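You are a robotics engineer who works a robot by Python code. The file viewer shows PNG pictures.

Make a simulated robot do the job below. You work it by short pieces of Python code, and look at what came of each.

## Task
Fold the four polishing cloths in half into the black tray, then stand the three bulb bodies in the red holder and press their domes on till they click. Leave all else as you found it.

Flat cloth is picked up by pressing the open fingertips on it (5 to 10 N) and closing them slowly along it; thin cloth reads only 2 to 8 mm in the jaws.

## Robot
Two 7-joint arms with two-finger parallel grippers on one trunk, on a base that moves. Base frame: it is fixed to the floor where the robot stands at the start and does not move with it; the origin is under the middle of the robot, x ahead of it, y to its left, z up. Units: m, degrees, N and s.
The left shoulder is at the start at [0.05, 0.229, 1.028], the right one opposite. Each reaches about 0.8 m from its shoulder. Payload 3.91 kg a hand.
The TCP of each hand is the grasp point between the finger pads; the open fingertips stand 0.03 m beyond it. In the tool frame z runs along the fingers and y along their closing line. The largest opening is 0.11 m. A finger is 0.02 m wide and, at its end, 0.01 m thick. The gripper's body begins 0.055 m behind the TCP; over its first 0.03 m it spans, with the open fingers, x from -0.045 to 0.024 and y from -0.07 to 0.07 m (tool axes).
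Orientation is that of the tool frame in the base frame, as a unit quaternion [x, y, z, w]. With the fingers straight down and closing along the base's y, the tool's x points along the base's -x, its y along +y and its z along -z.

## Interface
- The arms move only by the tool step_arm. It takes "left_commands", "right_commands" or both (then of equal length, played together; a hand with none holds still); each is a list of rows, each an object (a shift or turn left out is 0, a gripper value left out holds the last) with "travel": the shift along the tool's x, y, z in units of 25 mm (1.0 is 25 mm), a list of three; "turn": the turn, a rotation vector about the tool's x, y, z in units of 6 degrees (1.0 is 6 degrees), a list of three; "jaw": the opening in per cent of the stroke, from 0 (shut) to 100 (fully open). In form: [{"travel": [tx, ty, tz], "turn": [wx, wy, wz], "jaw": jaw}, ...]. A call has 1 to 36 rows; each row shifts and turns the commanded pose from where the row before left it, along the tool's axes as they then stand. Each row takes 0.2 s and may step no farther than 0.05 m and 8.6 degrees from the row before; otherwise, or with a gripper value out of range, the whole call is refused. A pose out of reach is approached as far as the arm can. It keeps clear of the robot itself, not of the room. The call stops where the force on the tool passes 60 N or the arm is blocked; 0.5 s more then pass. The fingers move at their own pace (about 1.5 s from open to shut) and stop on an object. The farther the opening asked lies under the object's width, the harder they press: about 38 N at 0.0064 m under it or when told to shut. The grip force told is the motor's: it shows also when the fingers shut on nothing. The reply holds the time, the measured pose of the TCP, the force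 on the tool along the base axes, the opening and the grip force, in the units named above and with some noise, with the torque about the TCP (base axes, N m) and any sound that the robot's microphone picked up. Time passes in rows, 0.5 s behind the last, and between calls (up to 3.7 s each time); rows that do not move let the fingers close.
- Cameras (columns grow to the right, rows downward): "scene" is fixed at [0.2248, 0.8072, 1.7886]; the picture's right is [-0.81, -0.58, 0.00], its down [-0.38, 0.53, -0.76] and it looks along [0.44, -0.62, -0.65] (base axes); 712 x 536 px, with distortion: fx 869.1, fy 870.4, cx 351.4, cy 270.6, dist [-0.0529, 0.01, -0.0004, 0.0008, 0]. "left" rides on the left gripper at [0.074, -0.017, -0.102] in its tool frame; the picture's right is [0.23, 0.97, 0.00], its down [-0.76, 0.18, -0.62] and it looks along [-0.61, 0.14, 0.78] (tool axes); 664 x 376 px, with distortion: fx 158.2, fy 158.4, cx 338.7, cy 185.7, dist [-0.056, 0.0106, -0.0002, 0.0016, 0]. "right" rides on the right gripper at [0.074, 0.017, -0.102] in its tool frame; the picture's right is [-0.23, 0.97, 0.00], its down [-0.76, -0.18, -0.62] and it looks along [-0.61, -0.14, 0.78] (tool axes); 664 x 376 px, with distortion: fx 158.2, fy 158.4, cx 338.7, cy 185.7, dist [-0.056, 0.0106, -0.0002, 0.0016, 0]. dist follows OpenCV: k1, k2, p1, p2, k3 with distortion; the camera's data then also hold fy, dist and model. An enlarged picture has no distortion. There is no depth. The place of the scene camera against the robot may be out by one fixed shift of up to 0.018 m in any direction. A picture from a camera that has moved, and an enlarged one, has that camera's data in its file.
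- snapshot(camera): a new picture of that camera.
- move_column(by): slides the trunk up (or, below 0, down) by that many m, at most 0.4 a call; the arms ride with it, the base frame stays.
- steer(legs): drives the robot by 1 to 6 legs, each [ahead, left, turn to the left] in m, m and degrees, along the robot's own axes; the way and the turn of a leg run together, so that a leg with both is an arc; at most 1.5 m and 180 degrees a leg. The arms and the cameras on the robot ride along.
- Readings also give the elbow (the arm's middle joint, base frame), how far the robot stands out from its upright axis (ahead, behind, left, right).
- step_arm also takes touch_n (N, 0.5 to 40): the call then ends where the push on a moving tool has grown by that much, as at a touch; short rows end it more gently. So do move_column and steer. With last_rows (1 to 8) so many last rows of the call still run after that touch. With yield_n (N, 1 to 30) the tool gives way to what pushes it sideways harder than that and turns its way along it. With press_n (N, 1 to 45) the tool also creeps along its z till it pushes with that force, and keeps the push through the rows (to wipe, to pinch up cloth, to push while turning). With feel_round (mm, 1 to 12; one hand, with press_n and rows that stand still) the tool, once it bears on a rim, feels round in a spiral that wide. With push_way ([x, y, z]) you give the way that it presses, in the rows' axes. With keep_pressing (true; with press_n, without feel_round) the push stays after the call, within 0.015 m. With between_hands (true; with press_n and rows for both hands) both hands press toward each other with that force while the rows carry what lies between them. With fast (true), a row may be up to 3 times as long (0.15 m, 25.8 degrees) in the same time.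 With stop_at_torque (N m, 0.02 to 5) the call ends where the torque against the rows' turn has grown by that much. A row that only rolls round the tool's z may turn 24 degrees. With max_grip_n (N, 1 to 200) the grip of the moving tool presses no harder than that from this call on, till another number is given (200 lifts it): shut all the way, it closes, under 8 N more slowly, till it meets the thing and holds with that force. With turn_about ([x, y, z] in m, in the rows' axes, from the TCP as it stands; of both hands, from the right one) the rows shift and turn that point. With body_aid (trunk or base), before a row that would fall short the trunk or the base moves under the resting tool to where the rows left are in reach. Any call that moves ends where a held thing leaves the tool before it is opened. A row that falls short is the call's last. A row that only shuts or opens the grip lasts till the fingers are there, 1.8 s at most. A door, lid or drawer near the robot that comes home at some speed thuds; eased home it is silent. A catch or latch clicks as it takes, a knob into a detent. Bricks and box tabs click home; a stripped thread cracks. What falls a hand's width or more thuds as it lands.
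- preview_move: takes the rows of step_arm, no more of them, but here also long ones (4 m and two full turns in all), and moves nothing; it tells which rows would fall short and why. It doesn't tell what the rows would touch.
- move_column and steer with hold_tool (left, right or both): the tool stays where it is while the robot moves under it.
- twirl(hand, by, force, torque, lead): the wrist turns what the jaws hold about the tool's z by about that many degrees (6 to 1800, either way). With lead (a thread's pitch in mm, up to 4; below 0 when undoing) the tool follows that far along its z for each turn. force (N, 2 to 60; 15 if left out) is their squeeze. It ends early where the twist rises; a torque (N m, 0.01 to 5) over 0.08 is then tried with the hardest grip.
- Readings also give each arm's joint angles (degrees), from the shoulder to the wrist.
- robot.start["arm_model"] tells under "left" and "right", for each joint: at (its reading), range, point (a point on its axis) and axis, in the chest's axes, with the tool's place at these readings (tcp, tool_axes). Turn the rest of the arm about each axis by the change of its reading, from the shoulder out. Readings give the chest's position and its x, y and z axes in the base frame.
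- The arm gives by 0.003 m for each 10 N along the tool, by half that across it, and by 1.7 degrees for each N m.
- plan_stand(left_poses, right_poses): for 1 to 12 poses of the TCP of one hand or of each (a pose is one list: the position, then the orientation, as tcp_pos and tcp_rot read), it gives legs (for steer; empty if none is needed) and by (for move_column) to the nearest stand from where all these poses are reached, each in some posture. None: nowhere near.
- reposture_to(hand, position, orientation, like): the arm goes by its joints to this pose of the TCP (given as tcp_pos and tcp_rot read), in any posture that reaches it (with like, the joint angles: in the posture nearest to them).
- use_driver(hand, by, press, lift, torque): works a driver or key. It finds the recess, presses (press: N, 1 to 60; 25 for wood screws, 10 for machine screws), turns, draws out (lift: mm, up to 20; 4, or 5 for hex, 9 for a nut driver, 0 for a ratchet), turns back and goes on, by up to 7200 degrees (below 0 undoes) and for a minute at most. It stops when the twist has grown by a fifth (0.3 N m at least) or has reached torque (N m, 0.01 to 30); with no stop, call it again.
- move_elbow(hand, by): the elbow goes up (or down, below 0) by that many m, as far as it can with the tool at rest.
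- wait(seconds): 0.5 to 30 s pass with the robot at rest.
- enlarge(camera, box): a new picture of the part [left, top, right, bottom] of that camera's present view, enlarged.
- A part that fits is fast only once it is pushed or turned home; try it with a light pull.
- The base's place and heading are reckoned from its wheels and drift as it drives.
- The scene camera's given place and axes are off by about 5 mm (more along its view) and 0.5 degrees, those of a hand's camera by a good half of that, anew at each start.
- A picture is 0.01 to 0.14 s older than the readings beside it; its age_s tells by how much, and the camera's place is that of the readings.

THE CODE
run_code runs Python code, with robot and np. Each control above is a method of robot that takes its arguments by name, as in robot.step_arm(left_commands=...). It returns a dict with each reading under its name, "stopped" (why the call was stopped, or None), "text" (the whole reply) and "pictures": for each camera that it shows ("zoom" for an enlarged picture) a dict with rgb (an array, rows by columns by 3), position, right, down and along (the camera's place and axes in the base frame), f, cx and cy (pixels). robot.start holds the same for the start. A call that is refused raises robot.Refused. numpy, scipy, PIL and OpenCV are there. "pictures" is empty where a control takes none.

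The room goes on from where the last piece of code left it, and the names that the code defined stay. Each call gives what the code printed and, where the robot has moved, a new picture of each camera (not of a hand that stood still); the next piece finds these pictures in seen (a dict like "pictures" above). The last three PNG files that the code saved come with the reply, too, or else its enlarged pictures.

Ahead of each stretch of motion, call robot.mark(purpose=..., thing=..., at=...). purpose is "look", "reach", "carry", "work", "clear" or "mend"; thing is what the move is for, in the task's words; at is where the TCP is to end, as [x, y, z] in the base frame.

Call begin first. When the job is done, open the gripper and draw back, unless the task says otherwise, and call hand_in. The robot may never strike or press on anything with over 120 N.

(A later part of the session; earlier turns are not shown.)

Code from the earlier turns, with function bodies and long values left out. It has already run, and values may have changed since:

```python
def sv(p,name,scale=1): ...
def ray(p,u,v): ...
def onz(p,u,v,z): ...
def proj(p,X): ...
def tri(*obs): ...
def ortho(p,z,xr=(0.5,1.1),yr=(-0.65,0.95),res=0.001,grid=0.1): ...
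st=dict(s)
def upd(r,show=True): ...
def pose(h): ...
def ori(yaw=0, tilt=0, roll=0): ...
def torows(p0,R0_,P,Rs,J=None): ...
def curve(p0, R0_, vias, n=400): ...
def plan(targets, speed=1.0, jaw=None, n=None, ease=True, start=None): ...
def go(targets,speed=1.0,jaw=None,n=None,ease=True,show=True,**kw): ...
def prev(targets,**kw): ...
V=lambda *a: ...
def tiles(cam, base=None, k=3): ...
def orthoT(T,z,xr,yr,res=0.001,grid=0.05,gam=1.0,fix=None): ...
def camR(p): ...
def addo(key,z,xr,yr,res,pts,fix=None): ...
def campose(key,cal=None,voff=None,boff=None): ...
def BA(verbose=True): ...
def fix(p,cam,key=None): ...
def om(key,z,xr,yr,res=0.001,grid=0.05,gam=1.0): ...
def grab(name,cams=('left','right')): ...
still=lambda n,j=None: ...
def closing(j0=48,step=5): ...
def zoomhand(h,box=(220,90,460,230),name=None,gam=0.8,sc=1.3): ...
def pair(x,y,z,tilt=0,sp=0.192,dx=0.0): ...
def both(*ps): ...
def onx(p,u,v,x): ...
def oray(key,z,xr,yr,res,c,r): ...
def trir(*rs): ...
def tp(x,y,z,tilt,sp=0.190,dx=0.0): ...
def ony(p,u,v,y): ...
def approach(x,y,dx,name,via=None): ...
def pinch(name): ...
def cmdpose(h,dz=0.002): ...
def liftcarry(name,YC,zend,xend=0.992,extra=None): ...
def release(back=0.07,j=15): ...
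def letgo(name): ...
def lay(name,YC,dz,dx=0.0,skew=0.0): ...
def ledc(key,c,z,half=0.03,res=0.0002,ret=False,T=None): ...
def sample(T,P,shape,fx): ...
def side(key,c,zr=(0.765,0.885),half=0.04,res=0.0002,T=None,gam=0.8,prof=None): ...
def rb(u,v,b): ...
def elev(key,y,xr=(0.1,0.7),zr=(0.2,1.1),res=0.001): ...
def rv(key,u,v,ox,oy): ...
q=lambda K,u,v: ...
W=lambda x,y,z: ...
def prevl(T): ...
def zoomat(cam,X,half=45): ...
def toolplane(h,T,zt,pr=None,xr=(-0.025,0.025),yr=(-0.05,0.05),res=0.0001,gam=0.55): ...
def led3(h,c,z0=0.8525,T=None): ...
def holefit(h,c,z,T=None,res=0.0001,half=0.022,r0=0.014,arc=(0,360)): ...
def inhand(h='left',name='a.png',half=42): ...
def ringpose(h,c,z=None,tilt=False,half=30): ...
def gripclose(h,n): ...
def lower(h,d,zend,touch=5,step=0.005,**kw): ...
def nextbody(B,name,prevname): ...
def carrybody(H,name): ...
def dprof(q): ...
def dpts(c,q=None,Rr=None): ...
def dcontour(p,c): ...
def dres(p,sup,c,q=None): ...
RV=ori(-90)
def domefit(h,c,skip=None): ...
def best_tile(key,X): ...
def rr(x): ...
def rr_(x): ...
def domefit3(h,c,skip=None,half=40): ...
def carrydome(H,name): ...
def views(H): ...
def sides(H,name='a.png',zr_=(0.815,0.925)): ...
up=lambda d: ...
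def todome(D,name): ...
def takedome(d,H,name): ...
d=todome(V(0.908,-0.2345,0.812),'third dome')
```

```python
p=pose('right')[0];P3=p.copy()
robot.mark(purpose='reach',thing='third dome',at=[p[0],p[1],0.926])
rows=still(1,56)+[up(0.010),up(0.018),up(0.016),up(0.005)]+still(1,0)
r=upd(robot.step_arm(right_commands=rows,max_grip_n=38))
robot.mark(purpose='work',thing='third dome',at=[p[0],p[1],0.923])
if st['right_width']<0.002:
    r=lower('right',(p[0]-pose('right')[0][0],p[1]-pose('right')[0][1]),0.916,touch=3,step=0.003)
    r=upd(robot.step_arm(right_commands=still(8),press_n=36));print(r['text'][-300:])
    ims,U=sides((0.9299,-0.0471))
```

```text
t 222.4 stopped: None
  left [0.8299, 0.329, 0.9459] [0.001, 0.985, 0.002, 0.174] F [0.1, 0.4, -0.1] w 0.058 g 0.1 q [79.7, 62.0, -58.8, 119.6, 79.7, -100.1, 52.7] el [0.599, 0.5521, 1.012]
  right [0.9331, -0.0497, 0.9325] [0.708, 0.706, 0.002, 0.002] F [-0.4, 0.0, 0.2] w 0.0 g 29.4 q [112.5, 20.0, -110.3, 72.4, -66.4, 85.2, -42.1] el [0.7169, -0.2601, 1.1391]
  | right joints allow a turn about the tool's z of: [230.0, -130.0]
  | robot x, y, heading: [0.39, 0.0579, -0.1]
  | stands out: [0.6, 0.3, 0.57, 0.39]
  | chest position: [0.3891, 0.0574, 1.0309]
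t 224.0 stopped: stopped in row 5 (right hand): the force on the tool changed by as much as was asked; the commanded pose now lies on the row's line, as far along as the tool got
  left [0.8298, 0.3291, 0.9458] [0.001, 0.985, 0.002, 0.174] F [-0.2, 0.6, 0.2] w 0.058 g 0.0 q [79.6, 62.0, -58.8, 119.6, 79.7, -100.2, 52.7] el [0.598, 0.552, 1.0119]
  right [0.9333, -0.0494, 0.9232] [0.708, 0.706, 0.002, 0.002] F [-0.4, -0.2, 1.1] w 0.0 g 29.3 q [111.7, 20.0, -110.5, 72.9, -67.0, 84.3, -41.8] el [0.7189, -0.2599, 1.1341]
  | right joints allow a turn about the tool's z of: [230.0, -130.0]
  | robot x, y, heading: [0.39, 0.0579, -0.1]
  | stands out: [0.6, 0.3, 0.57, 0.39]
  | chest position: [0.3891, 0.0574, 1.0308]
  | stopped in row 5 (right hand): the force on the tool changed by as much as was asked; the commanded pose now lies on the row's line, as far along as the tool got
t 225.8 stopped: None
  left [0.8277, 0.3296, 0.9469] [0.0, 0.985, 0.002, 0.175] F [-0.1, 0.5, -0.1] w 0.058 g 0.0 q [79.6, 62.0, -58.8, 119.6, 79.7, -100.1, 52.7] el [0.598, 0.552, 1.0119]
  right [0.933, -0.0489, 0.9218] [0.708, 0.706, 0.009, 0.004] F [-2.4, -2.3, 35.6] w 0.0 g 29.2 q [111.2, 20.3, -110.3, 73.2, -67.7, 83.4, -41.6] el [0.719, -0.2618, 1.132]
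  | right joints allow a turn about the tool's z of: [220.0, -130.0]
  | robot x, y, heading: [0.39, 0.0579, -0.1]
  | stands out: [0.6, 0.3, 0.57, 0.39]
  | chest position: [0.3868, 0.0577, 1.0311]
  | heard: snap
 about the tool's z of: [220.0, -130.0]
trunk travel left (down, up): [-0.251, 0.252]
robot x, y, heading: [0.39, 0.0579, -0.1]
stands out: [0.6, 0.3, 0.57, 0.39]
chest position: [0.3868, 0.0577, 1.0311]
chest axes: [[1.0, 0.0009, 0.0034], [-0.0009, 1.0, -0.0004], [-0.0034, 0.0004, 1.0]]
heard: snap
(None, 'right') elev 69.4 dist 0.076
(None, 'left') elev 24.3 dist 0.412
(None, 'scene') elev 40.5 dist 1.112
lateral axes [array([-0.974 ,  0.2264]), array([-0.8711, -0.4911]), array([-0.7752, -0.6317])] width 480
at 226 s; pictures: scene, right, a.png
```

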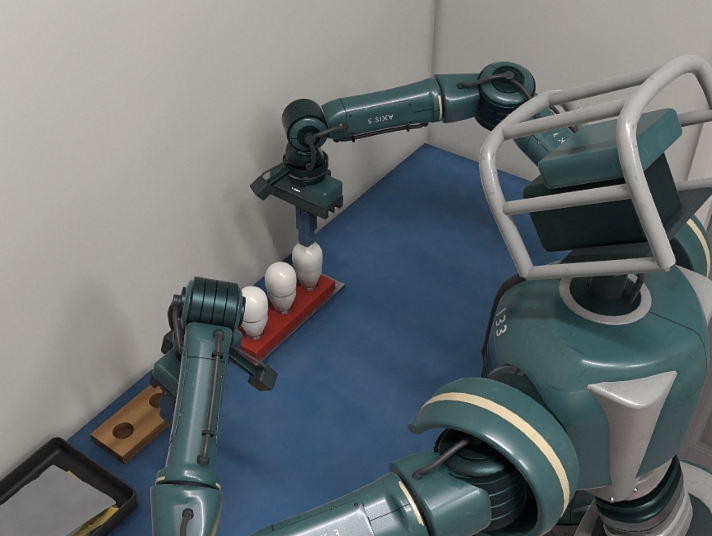

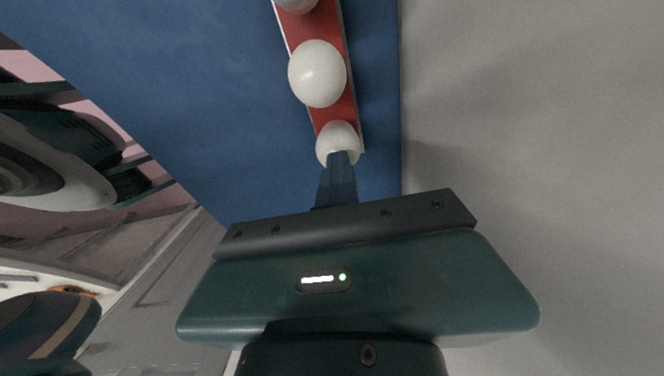

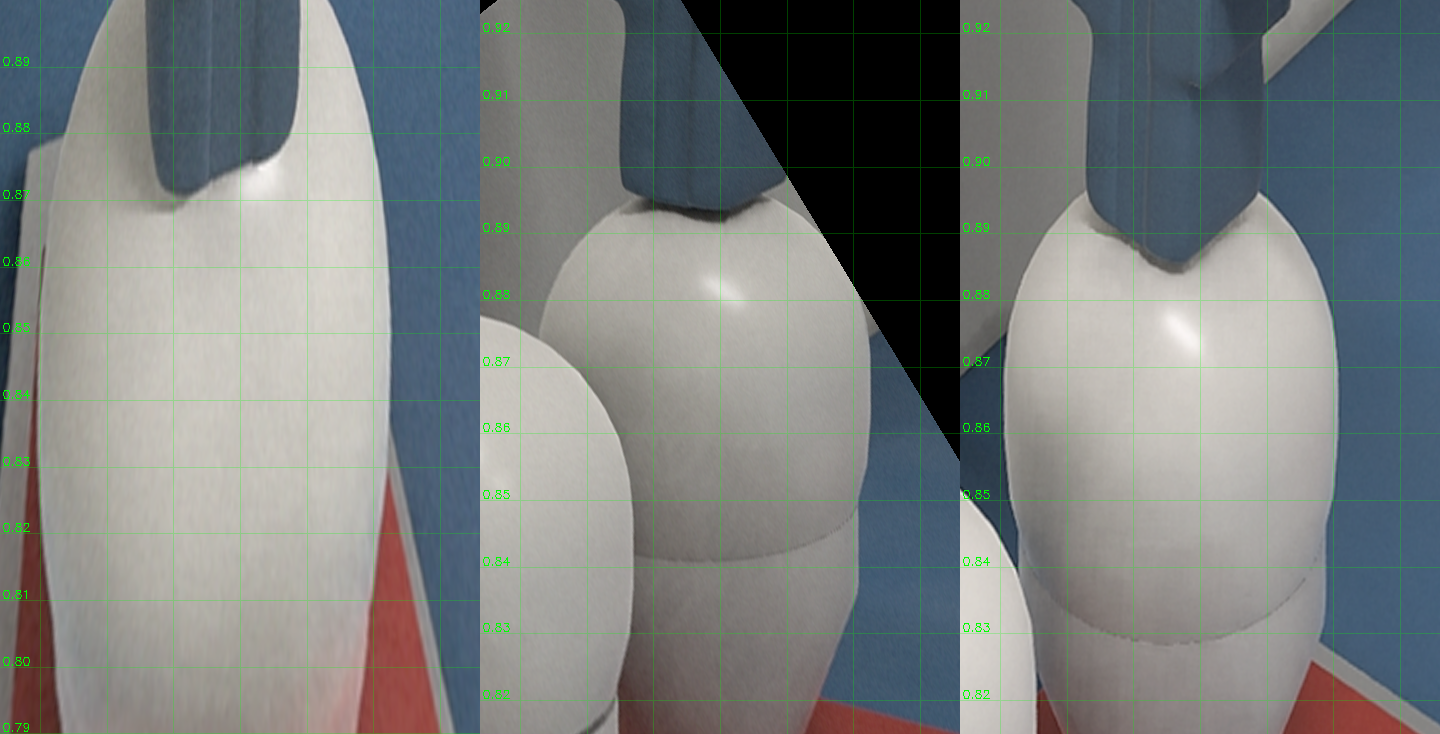

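```python
def pressnext(X,name,H,out):
    p,R=pose('right');R=RV
    robot.mark(purpose='reach',thing=name,at=[X[0],X[1],0.925])
    dy=X[1]-p[1];dx=X[0]-p[0]
    steps=[V(0,0,0.010),V(0,0,0.014),V(0,0.08*dy,0.008),V(dx/2,0.34*dy,0.002),V(dx/2,0.38*dy,0),V(0,0.2*dy,-0.003)]
    upd(robot.step_arm(right_commands=[dict(travel=(R.inv().apply(s_)/0.025).tolist(),turn=[0,0,0]) for s_ in steps]))
    p=pose('right')[0];robot.mark(purpose='work',thing=name,at=[X[0],X[1],0.922])
    r=lower('right',(X[0]-p[0],X[1]-p[1]),0.917,touch=3,step=0.003)
    r=upd(robot.step_arm(right_commands=still(8),press_n=36))
    sides(H,out);return r
r=pressnext((0.9326,0.0218),'second dome',(0.9288,0.0237),'a.png')
```

```text
t 227.4 stopped: None
  left [0.8298, 0.3289, 0.9462] [0.001, 0.985, 0.002, 0.174] F [-0.4, 0.0, -0.2] w 0.058 g 0.1 q [79.7, 62.0, -58.8, 119.5, 79.8, -100.2, 52.7] el [0.5991, 0.5521, 1.0119]
  right [0.9328, 0.0214, 0.933] [0.708, 0.706, 0.002, 0.002] F [-0.7, 0.2, 0.6] w 0.0 g 29.7 q [110.4, 9.2, -107.6, 64.7, -66.0, 86.3, -38.2] el [0.7309, -0.202, 1.1331]
  | right joints allow a turn about the tool's z of: [220.0, -130.0]
  | robot x, y, heading: [0.39, 0.0579, -0.1]
  | stands out: [0.6, 0.3, 0.57, 0.33]
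  | chest position: [0.3891, 0.0574, 1.031]
t 229.1 stopped: stopped in row 6 (right hand): the force on the tool changed by as much as was asked; the commanded pose now lies on the row's line, as far along as the tool got
  left [0.8298, 0.329, 0.9459] [0.001, 0.985, 0.002, 0.174] F [-0.3, 0.3, 0.2] w 0.058 g 0.0 q [79.7, 62.0, -58.8, 119.5, 79.8, -100.2, 52.7] el [0.5991, 0.5521, 1.0119]
  right [0.9326, 0.0213, 0.9236] [0.708, 0.707, 0.002, 0.003] F [-0.1, 0.2, 0.8] w 0.0 g 29.6 q [109.6, 9.5, -107.9, 65.5, -66.7, 85.3, -37.8] el [0.7321, -0.204, 1.129]
  | right joints allow a turn about the tool's z of: [220.0, -130.0]
  | robot x, y, heading: [0.39, 0.0579, -0.1]
  | stands out: [0.6, 0.3, 0.57, 0.33]
  | chest position: [0.3891, 0.0573, 1.031]
  | stopped in row 6 (right hand): the force on the tool changed by as much as was asked; the commanded pose now lies on the row's line, as far along as the tool got
t 230.9 stopped: None
  left [0.8276, 0.3291, 0.9471] [0.0, 0.985, 0.002, 0.175] F [-0.1, 0.4, 0.2] w 0.058 g 0.0 q [79.6, 62.0, -58.8, 119.6, 79.7, -100.1, 52.7] el [0.5981, 0.552, 1.0121]
  right [0.9328, 0.0222, 0.9221] [0.709, 0.705, 0.008, 0.004] F [-2.1, -2.3, 35.8] w 0.0 g 29.4 q [109.2, 9.5, -107.8, 65.4, -67.3, 84.6, -37.6] el [0.733, -0.2041, 1.1271]
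  | right joints allow a turn about the tool's z of: [220.0, -130.0]
  | robot x, y, heading: [0.39, 0.0579, -0.1]
  | stands out: [0.6, 0.3, 0.57, 0.33]
  | chest position: [0.3866, 0.0573, 1.0311]
  | heard: snap
(None, 'right') elev 69.2 dist 0.076
(None, 'left') elev 27.9 dist 0.351
(None, 'scene') elev 41.9 dist 1.058
lateral axes [array([-0.9717,  0.2362]), array([-0.8194, -0.5732]), array([-0.7484, -0.6633])] width 480
at 231 s; pictures: scene, right, a.png
```

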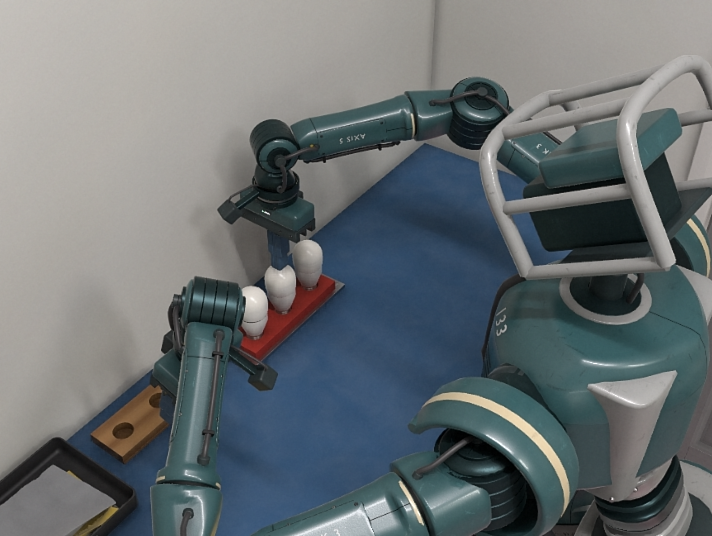

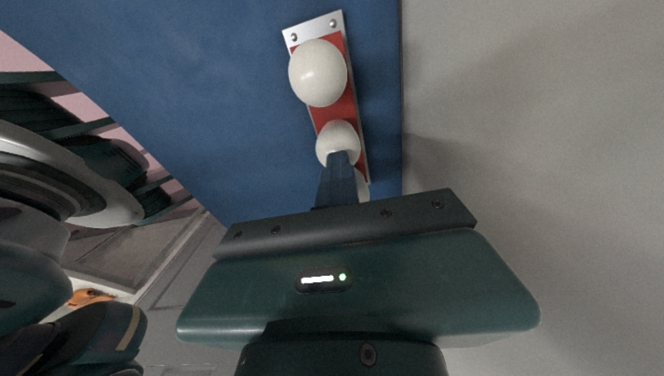

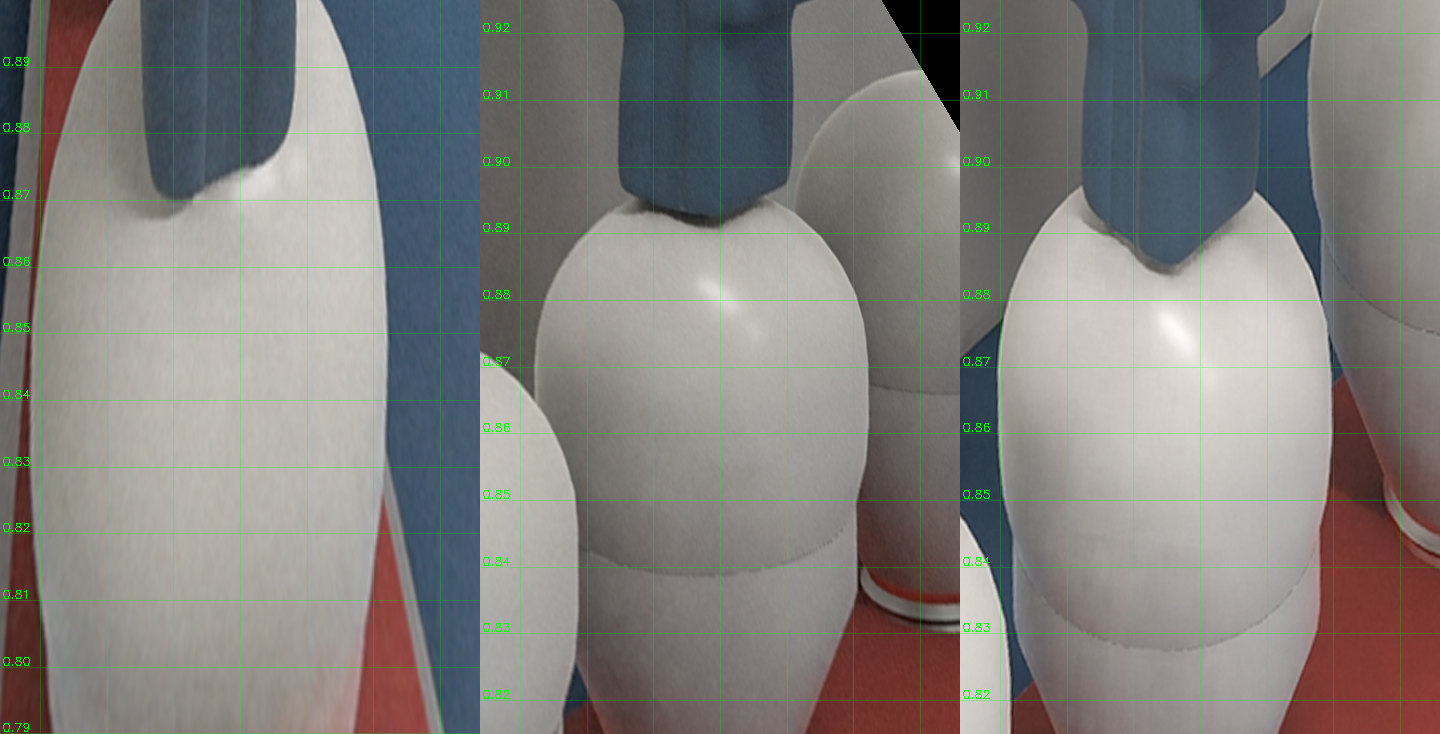

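```python
r=pressnext((0.9324,0.0931),'first dome',(0.9288,0.0955),'a.png')
```

```text
t 232.5 stopped: None
  left [0.8297, 0.329, 0.9464] [0.001, 0.985, 0.001, 0.174] F [0.1, -0.1, -0.2] w 0.058 g 0.0 q [79.7, 62.0, -58.8, 119.5, 79.8, -100.2, 52.7] el [0.599, 0.5521, 1.0121]
  right [0.9329, 0.0925, 0.9335] [0.709, 0.705, 0.001, 0.0] F [-0.3, -0.1, 0.5] w 0.0 g 29.1 q [108.0, -3.3, -105.4, 51.6, -65.9, 88.7, -37.4] el [0.7339, -0.1341, 1.1211]
  | right joints allow a turn about the tool's z of: [220.0, -130.0]
  | robot x, y, heading: [0.39, 0.0579, -0.1]
  | stands out: [0.6, 0.3, 0.57, 0.3]
  | chest position: [0.3892, 0.0575, 1.031]
t 234.1 stopped: stopped in row 5 (right hand): the force on the tool changed by as much as was asked; the commanded pose now lies on the row's line, as far along as the tool got
  left [0.8297, 0.3291, 0.9462] [0.001, 0.985, 0.001, 0.174] F [-0.1, -0.1, -0.3] w 0.058 g 0.0 q [79.7, 62.0, -58.8, 119.5, 79.8, -100.2, 52.7] el [0.599, 0.5521, 1.0121]
  right [0.9322, 0.093, 0.9237] [0.708, 0.706, 0.002, 0.0] F [-0.4, 0.1, 0.7] w 0.0 g 29.9 q [107.2, -3.1, -105.7, 52.5, -66.4, 87.6, -37.0] el [0.7359, -0.136, 1.1169]
  | right joints allow a turn about the tool's z of: [220.0, -130.0]
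  | robot x, y, heading: [0.39, 0.0579, -0.1]
  | stands out: [0.6, 0.3, 0.57, 0.3]
  | chest position: [0.3892, 0.0574, 1.031]
  | stopped in row 5 (right hand): the force on the tool changed by as much as was asked; the commanded pose now lies on the row's line, as far along as the tool got
t 235.8 stopped: None
  left [0.8278, 0.3287, 0.9468] [0.001, 0.985, 0.002, 0.175] F [-0.2, 0.2, -0.3] w 0.058 g 0.1 q [79.6, 62.0, -58.8, 119.6, 79.7, -100.1, 52.7] el [0.5978, 0.5521, 1.0121]
  right [0.9315, 0.0934, 0.9222] [0.709, 0.705, 0.012, 0.002] F [-0.7, -1.5, 35.9] w 0.0 g 29.6 q [107.0, -2.4, -105.6, 53.8, -67.1, 86.2, -36.2] el [0.7362, -0.139, 1.1161]
  | right joints allow a turn about the tool's z of: [220.0, -130.0]
  | robot x, y, heading: [0.39, 0.0579, -0.1]
  | stands out: [0.6, 0.3, 0.57, 0.3]
  | chest position: [0.3869, 0.0572, 1.0309]
  | heard: snap
(None, 'right') elev 69.7 dist 0.075
(None, 'left') elev 32.2 dist 0.295
(None, 'scene') elev 43.3 dist 1.005
lateral axes [array([-0.9752,  0.2214]), array([-0.7314, -0.682 ]), array([-0.7161, -0.698 ])] width 480
at 236 s; pictures: scene, right, a.png
```

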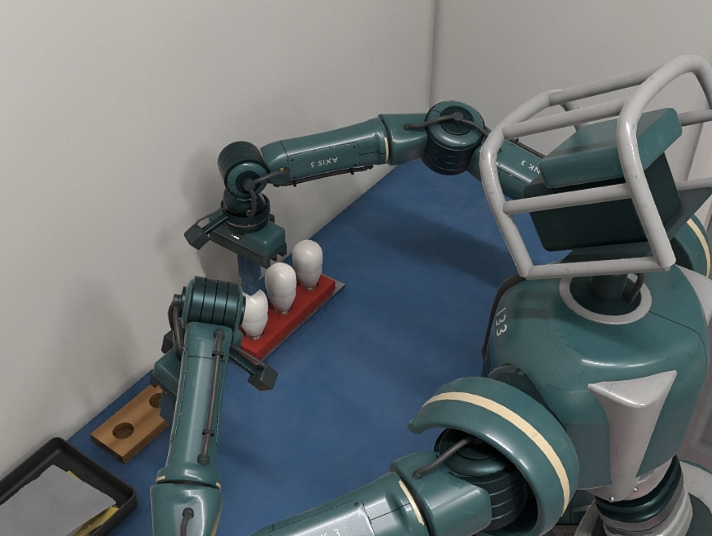

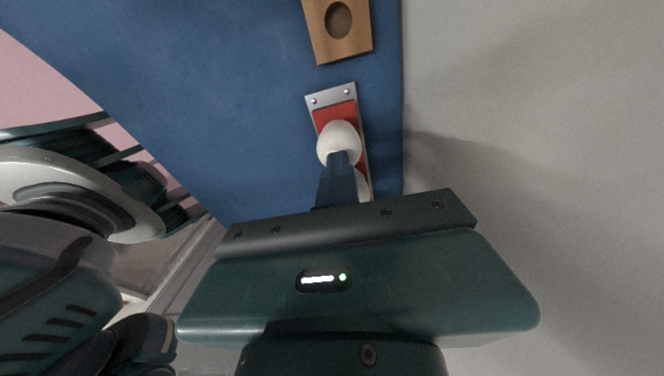

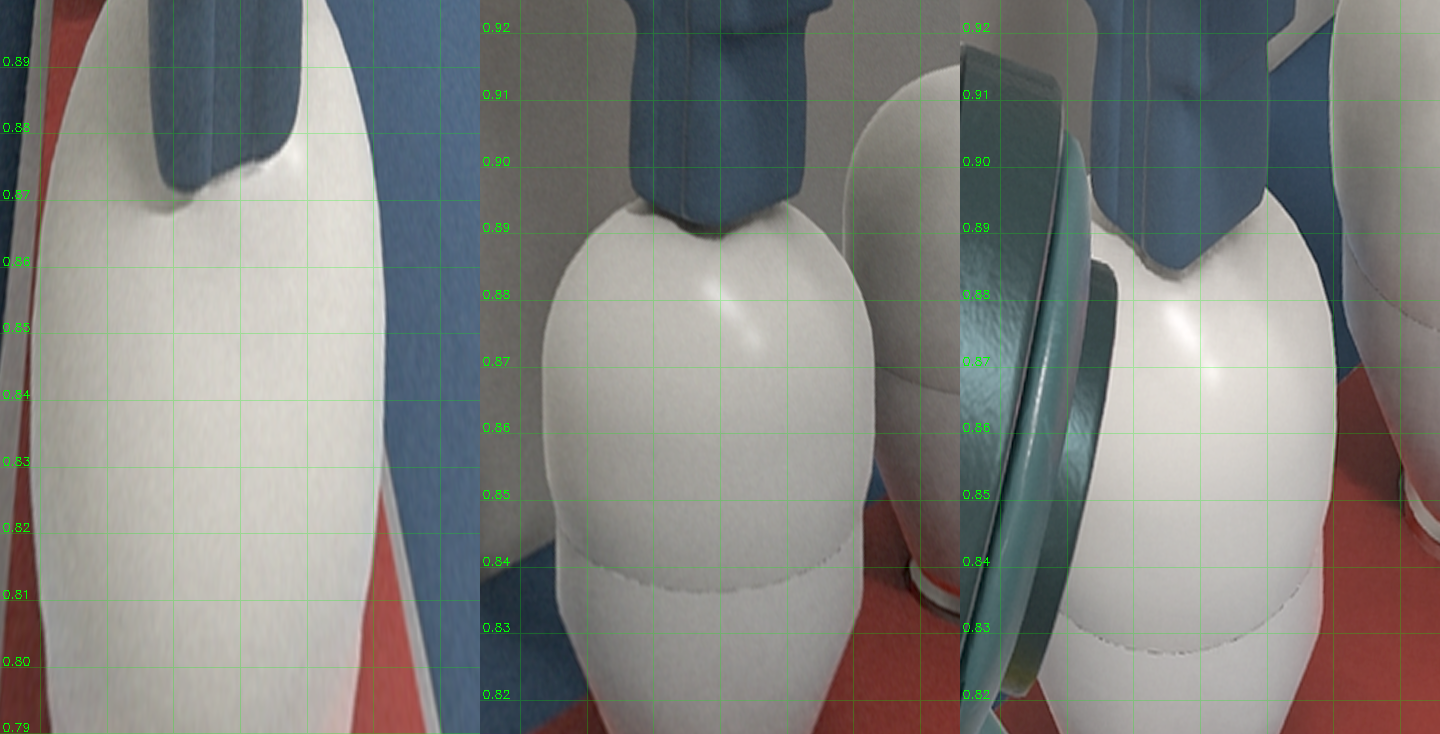

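```python
p,R=pose('right');p0=p-V(0,0,0.020)
robot.mark(purpose='clear',thing='bulbs in the red holder',at=[0.78,-0.08,1.0])
pl,Rl=pose('left')
tg={'right':[(p+V(0,0,0.018),RV),(V(0.90,0.06,0.975),RV),(V(0.78,-0.08,1.0),RV)],'left':[(pl+V(-0.005,0,0.005),Rl),(pl+V(-0.02,0,0.02),Rl),(pl+V(-0.05,0,0.045),Rl)]}
c=plan(tg,speed=0.7,jaw={'right':(100,0.3),'left':(100,0.3)},start={'right':(p0,RV),'left':(pl,Rl)})
r=upd(robot.step_arm(**c))
z=robot.enlarge(camera='scene',box=[210,225,360,375])['pictures']['zoom'];sv(z,'a.png',1.4)
z=zoomat('left',V(0.94,0.575,0.80),52);sv(np.ascontiguousarray((255*(z['rgb'][::-1,::-1]/255.)**0.7).astype(np.uint8)),'b.png',1.8)
grab('s30',('left',));sv(om(('s30','left'),0.80,(0.80,1.08),(0.15,0.80),res=0.0005,gam=0.7),'c.png')
```

```text
t 238.8 stopped: None
  left [0.7802, 0.3288, 0.992] [0.001, 0.985, 0.001, 0.173] F [0.0, 0.3, 0.0] w 0.11 g 0.1 q [84.9, 64.9, -53.4, 126.1, 89.3, -107.0, 57.6] el [0.585, 0.5599, 1.0302]
  right [0.7789, -0.08, 1.0] [0.708, 0.706, 0.002, 0.001] F [-0.5, 0.4, 0.5] w 0.11 g 0.0 q [124.3, 39.1, -101.2, 109.4, -61.8, 91.7, -21.6] el [0.651, -0.3521, 1.1709]
  | left joints allow a turn about the tool's z of: [230.0, -110.0]
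  | right joints allow a turn about the tool's z of: [220.0, -160.0]
  | robot x, y, heading: [0.39, 0.0579, -0.1]
  | stands out: [0.46, 0.3, 0.57, 0.47]
  | chest position: [0.3891, 0.0572, 1.0312]
at 239 s; pictures: scene, right, left, a.png, b.png, c.png
```

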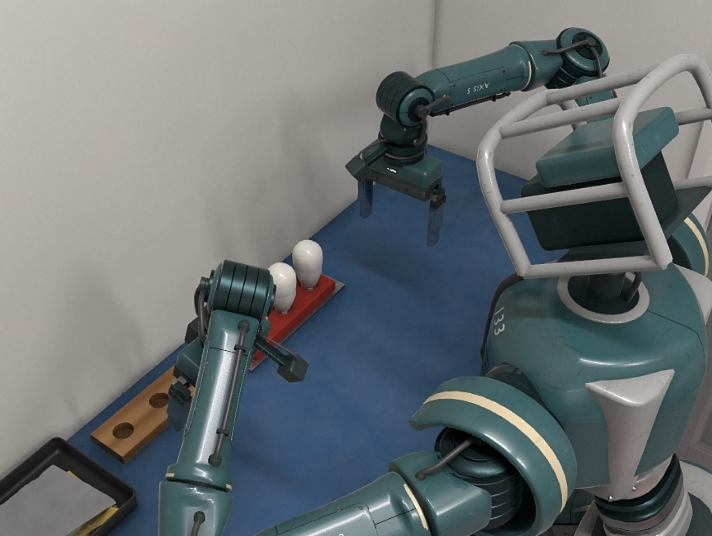

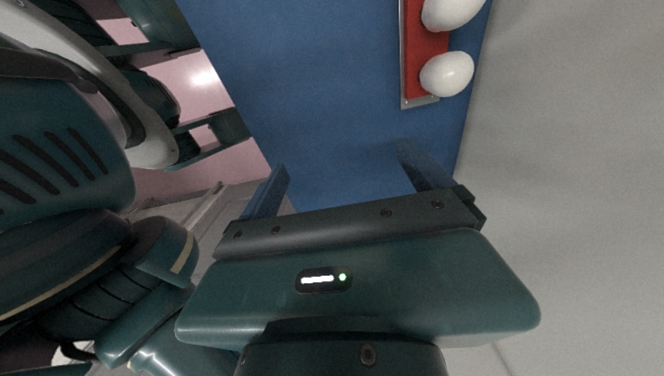

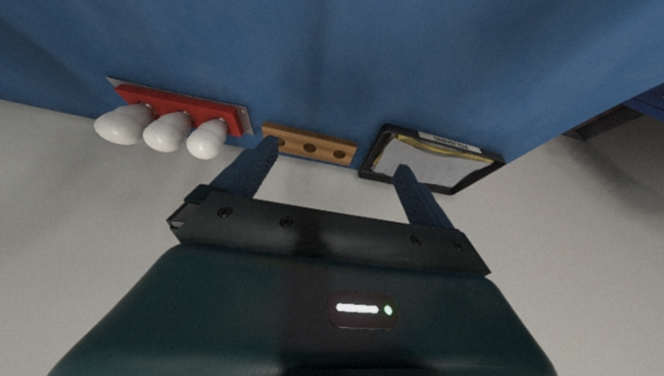

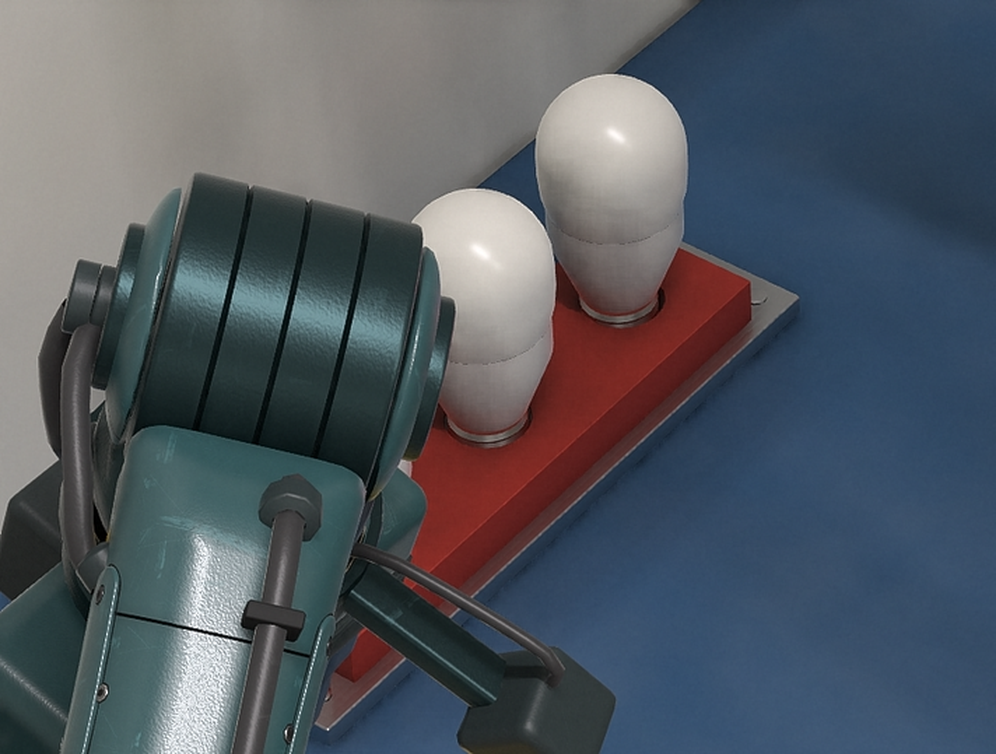

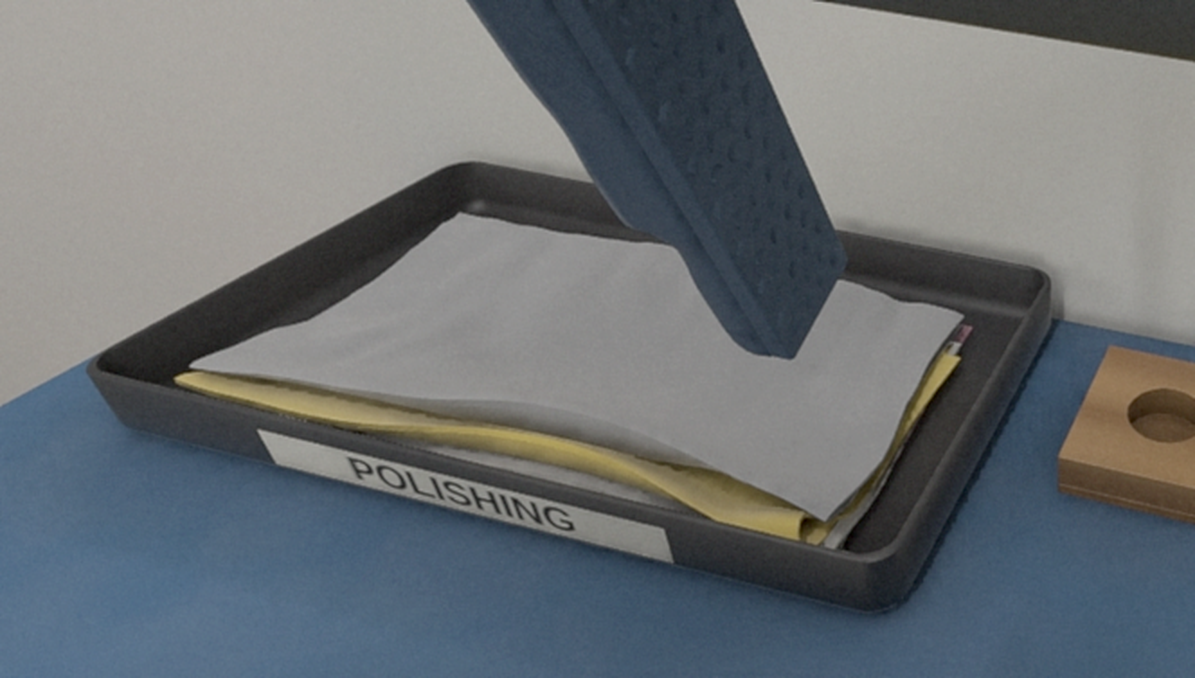

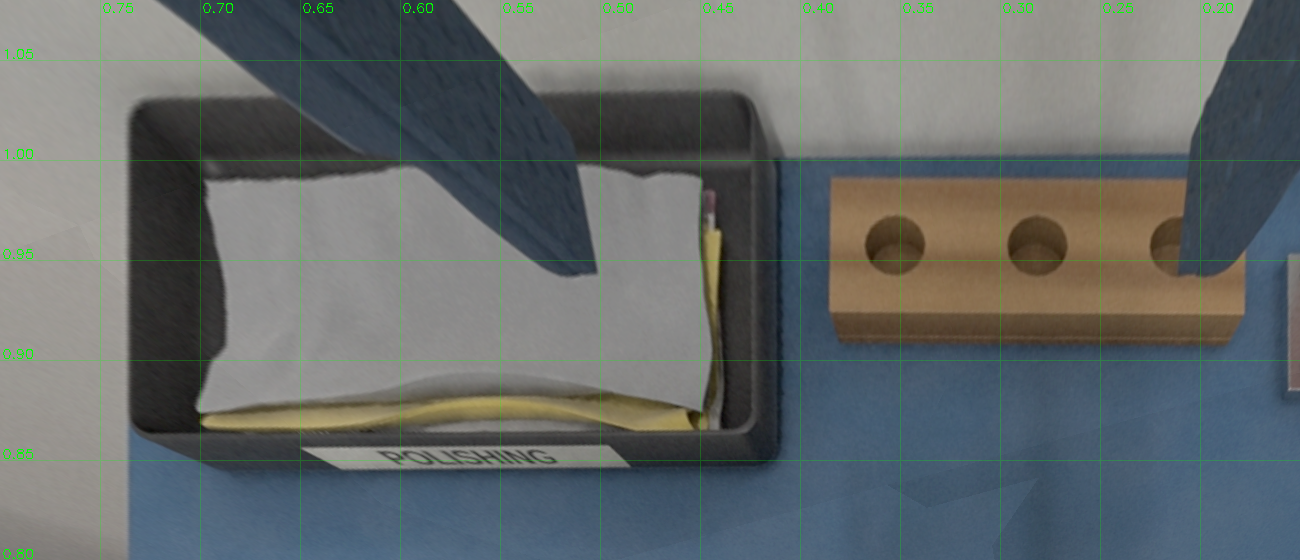

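```python
z=robot.enlarge(camera='left',box=[90,80,250,170])['pictures']['zoom'];sv(np.ascontiguousarray((255*(z['rgb'][::-1,::-1]/255.)**0.8).astype(np.uint8)),'a.png',1.8)
```

```text
at 239 s; pictures: a.png
```

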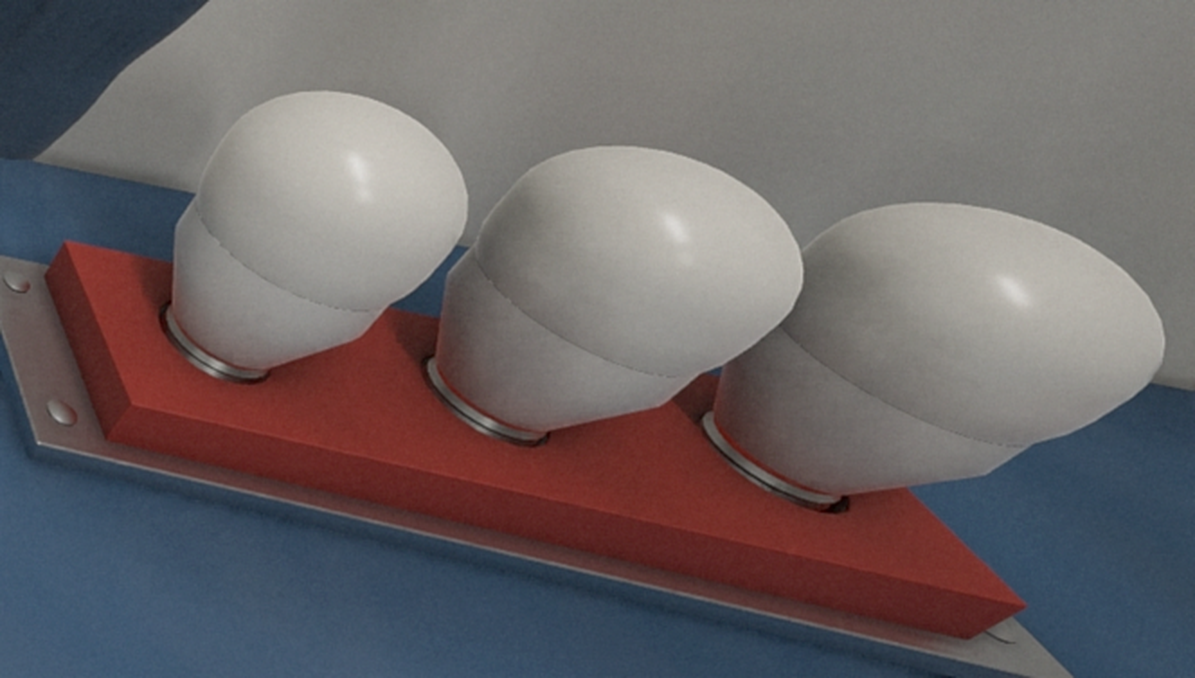

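Request:
hand_in()

```text
Handed in.
```

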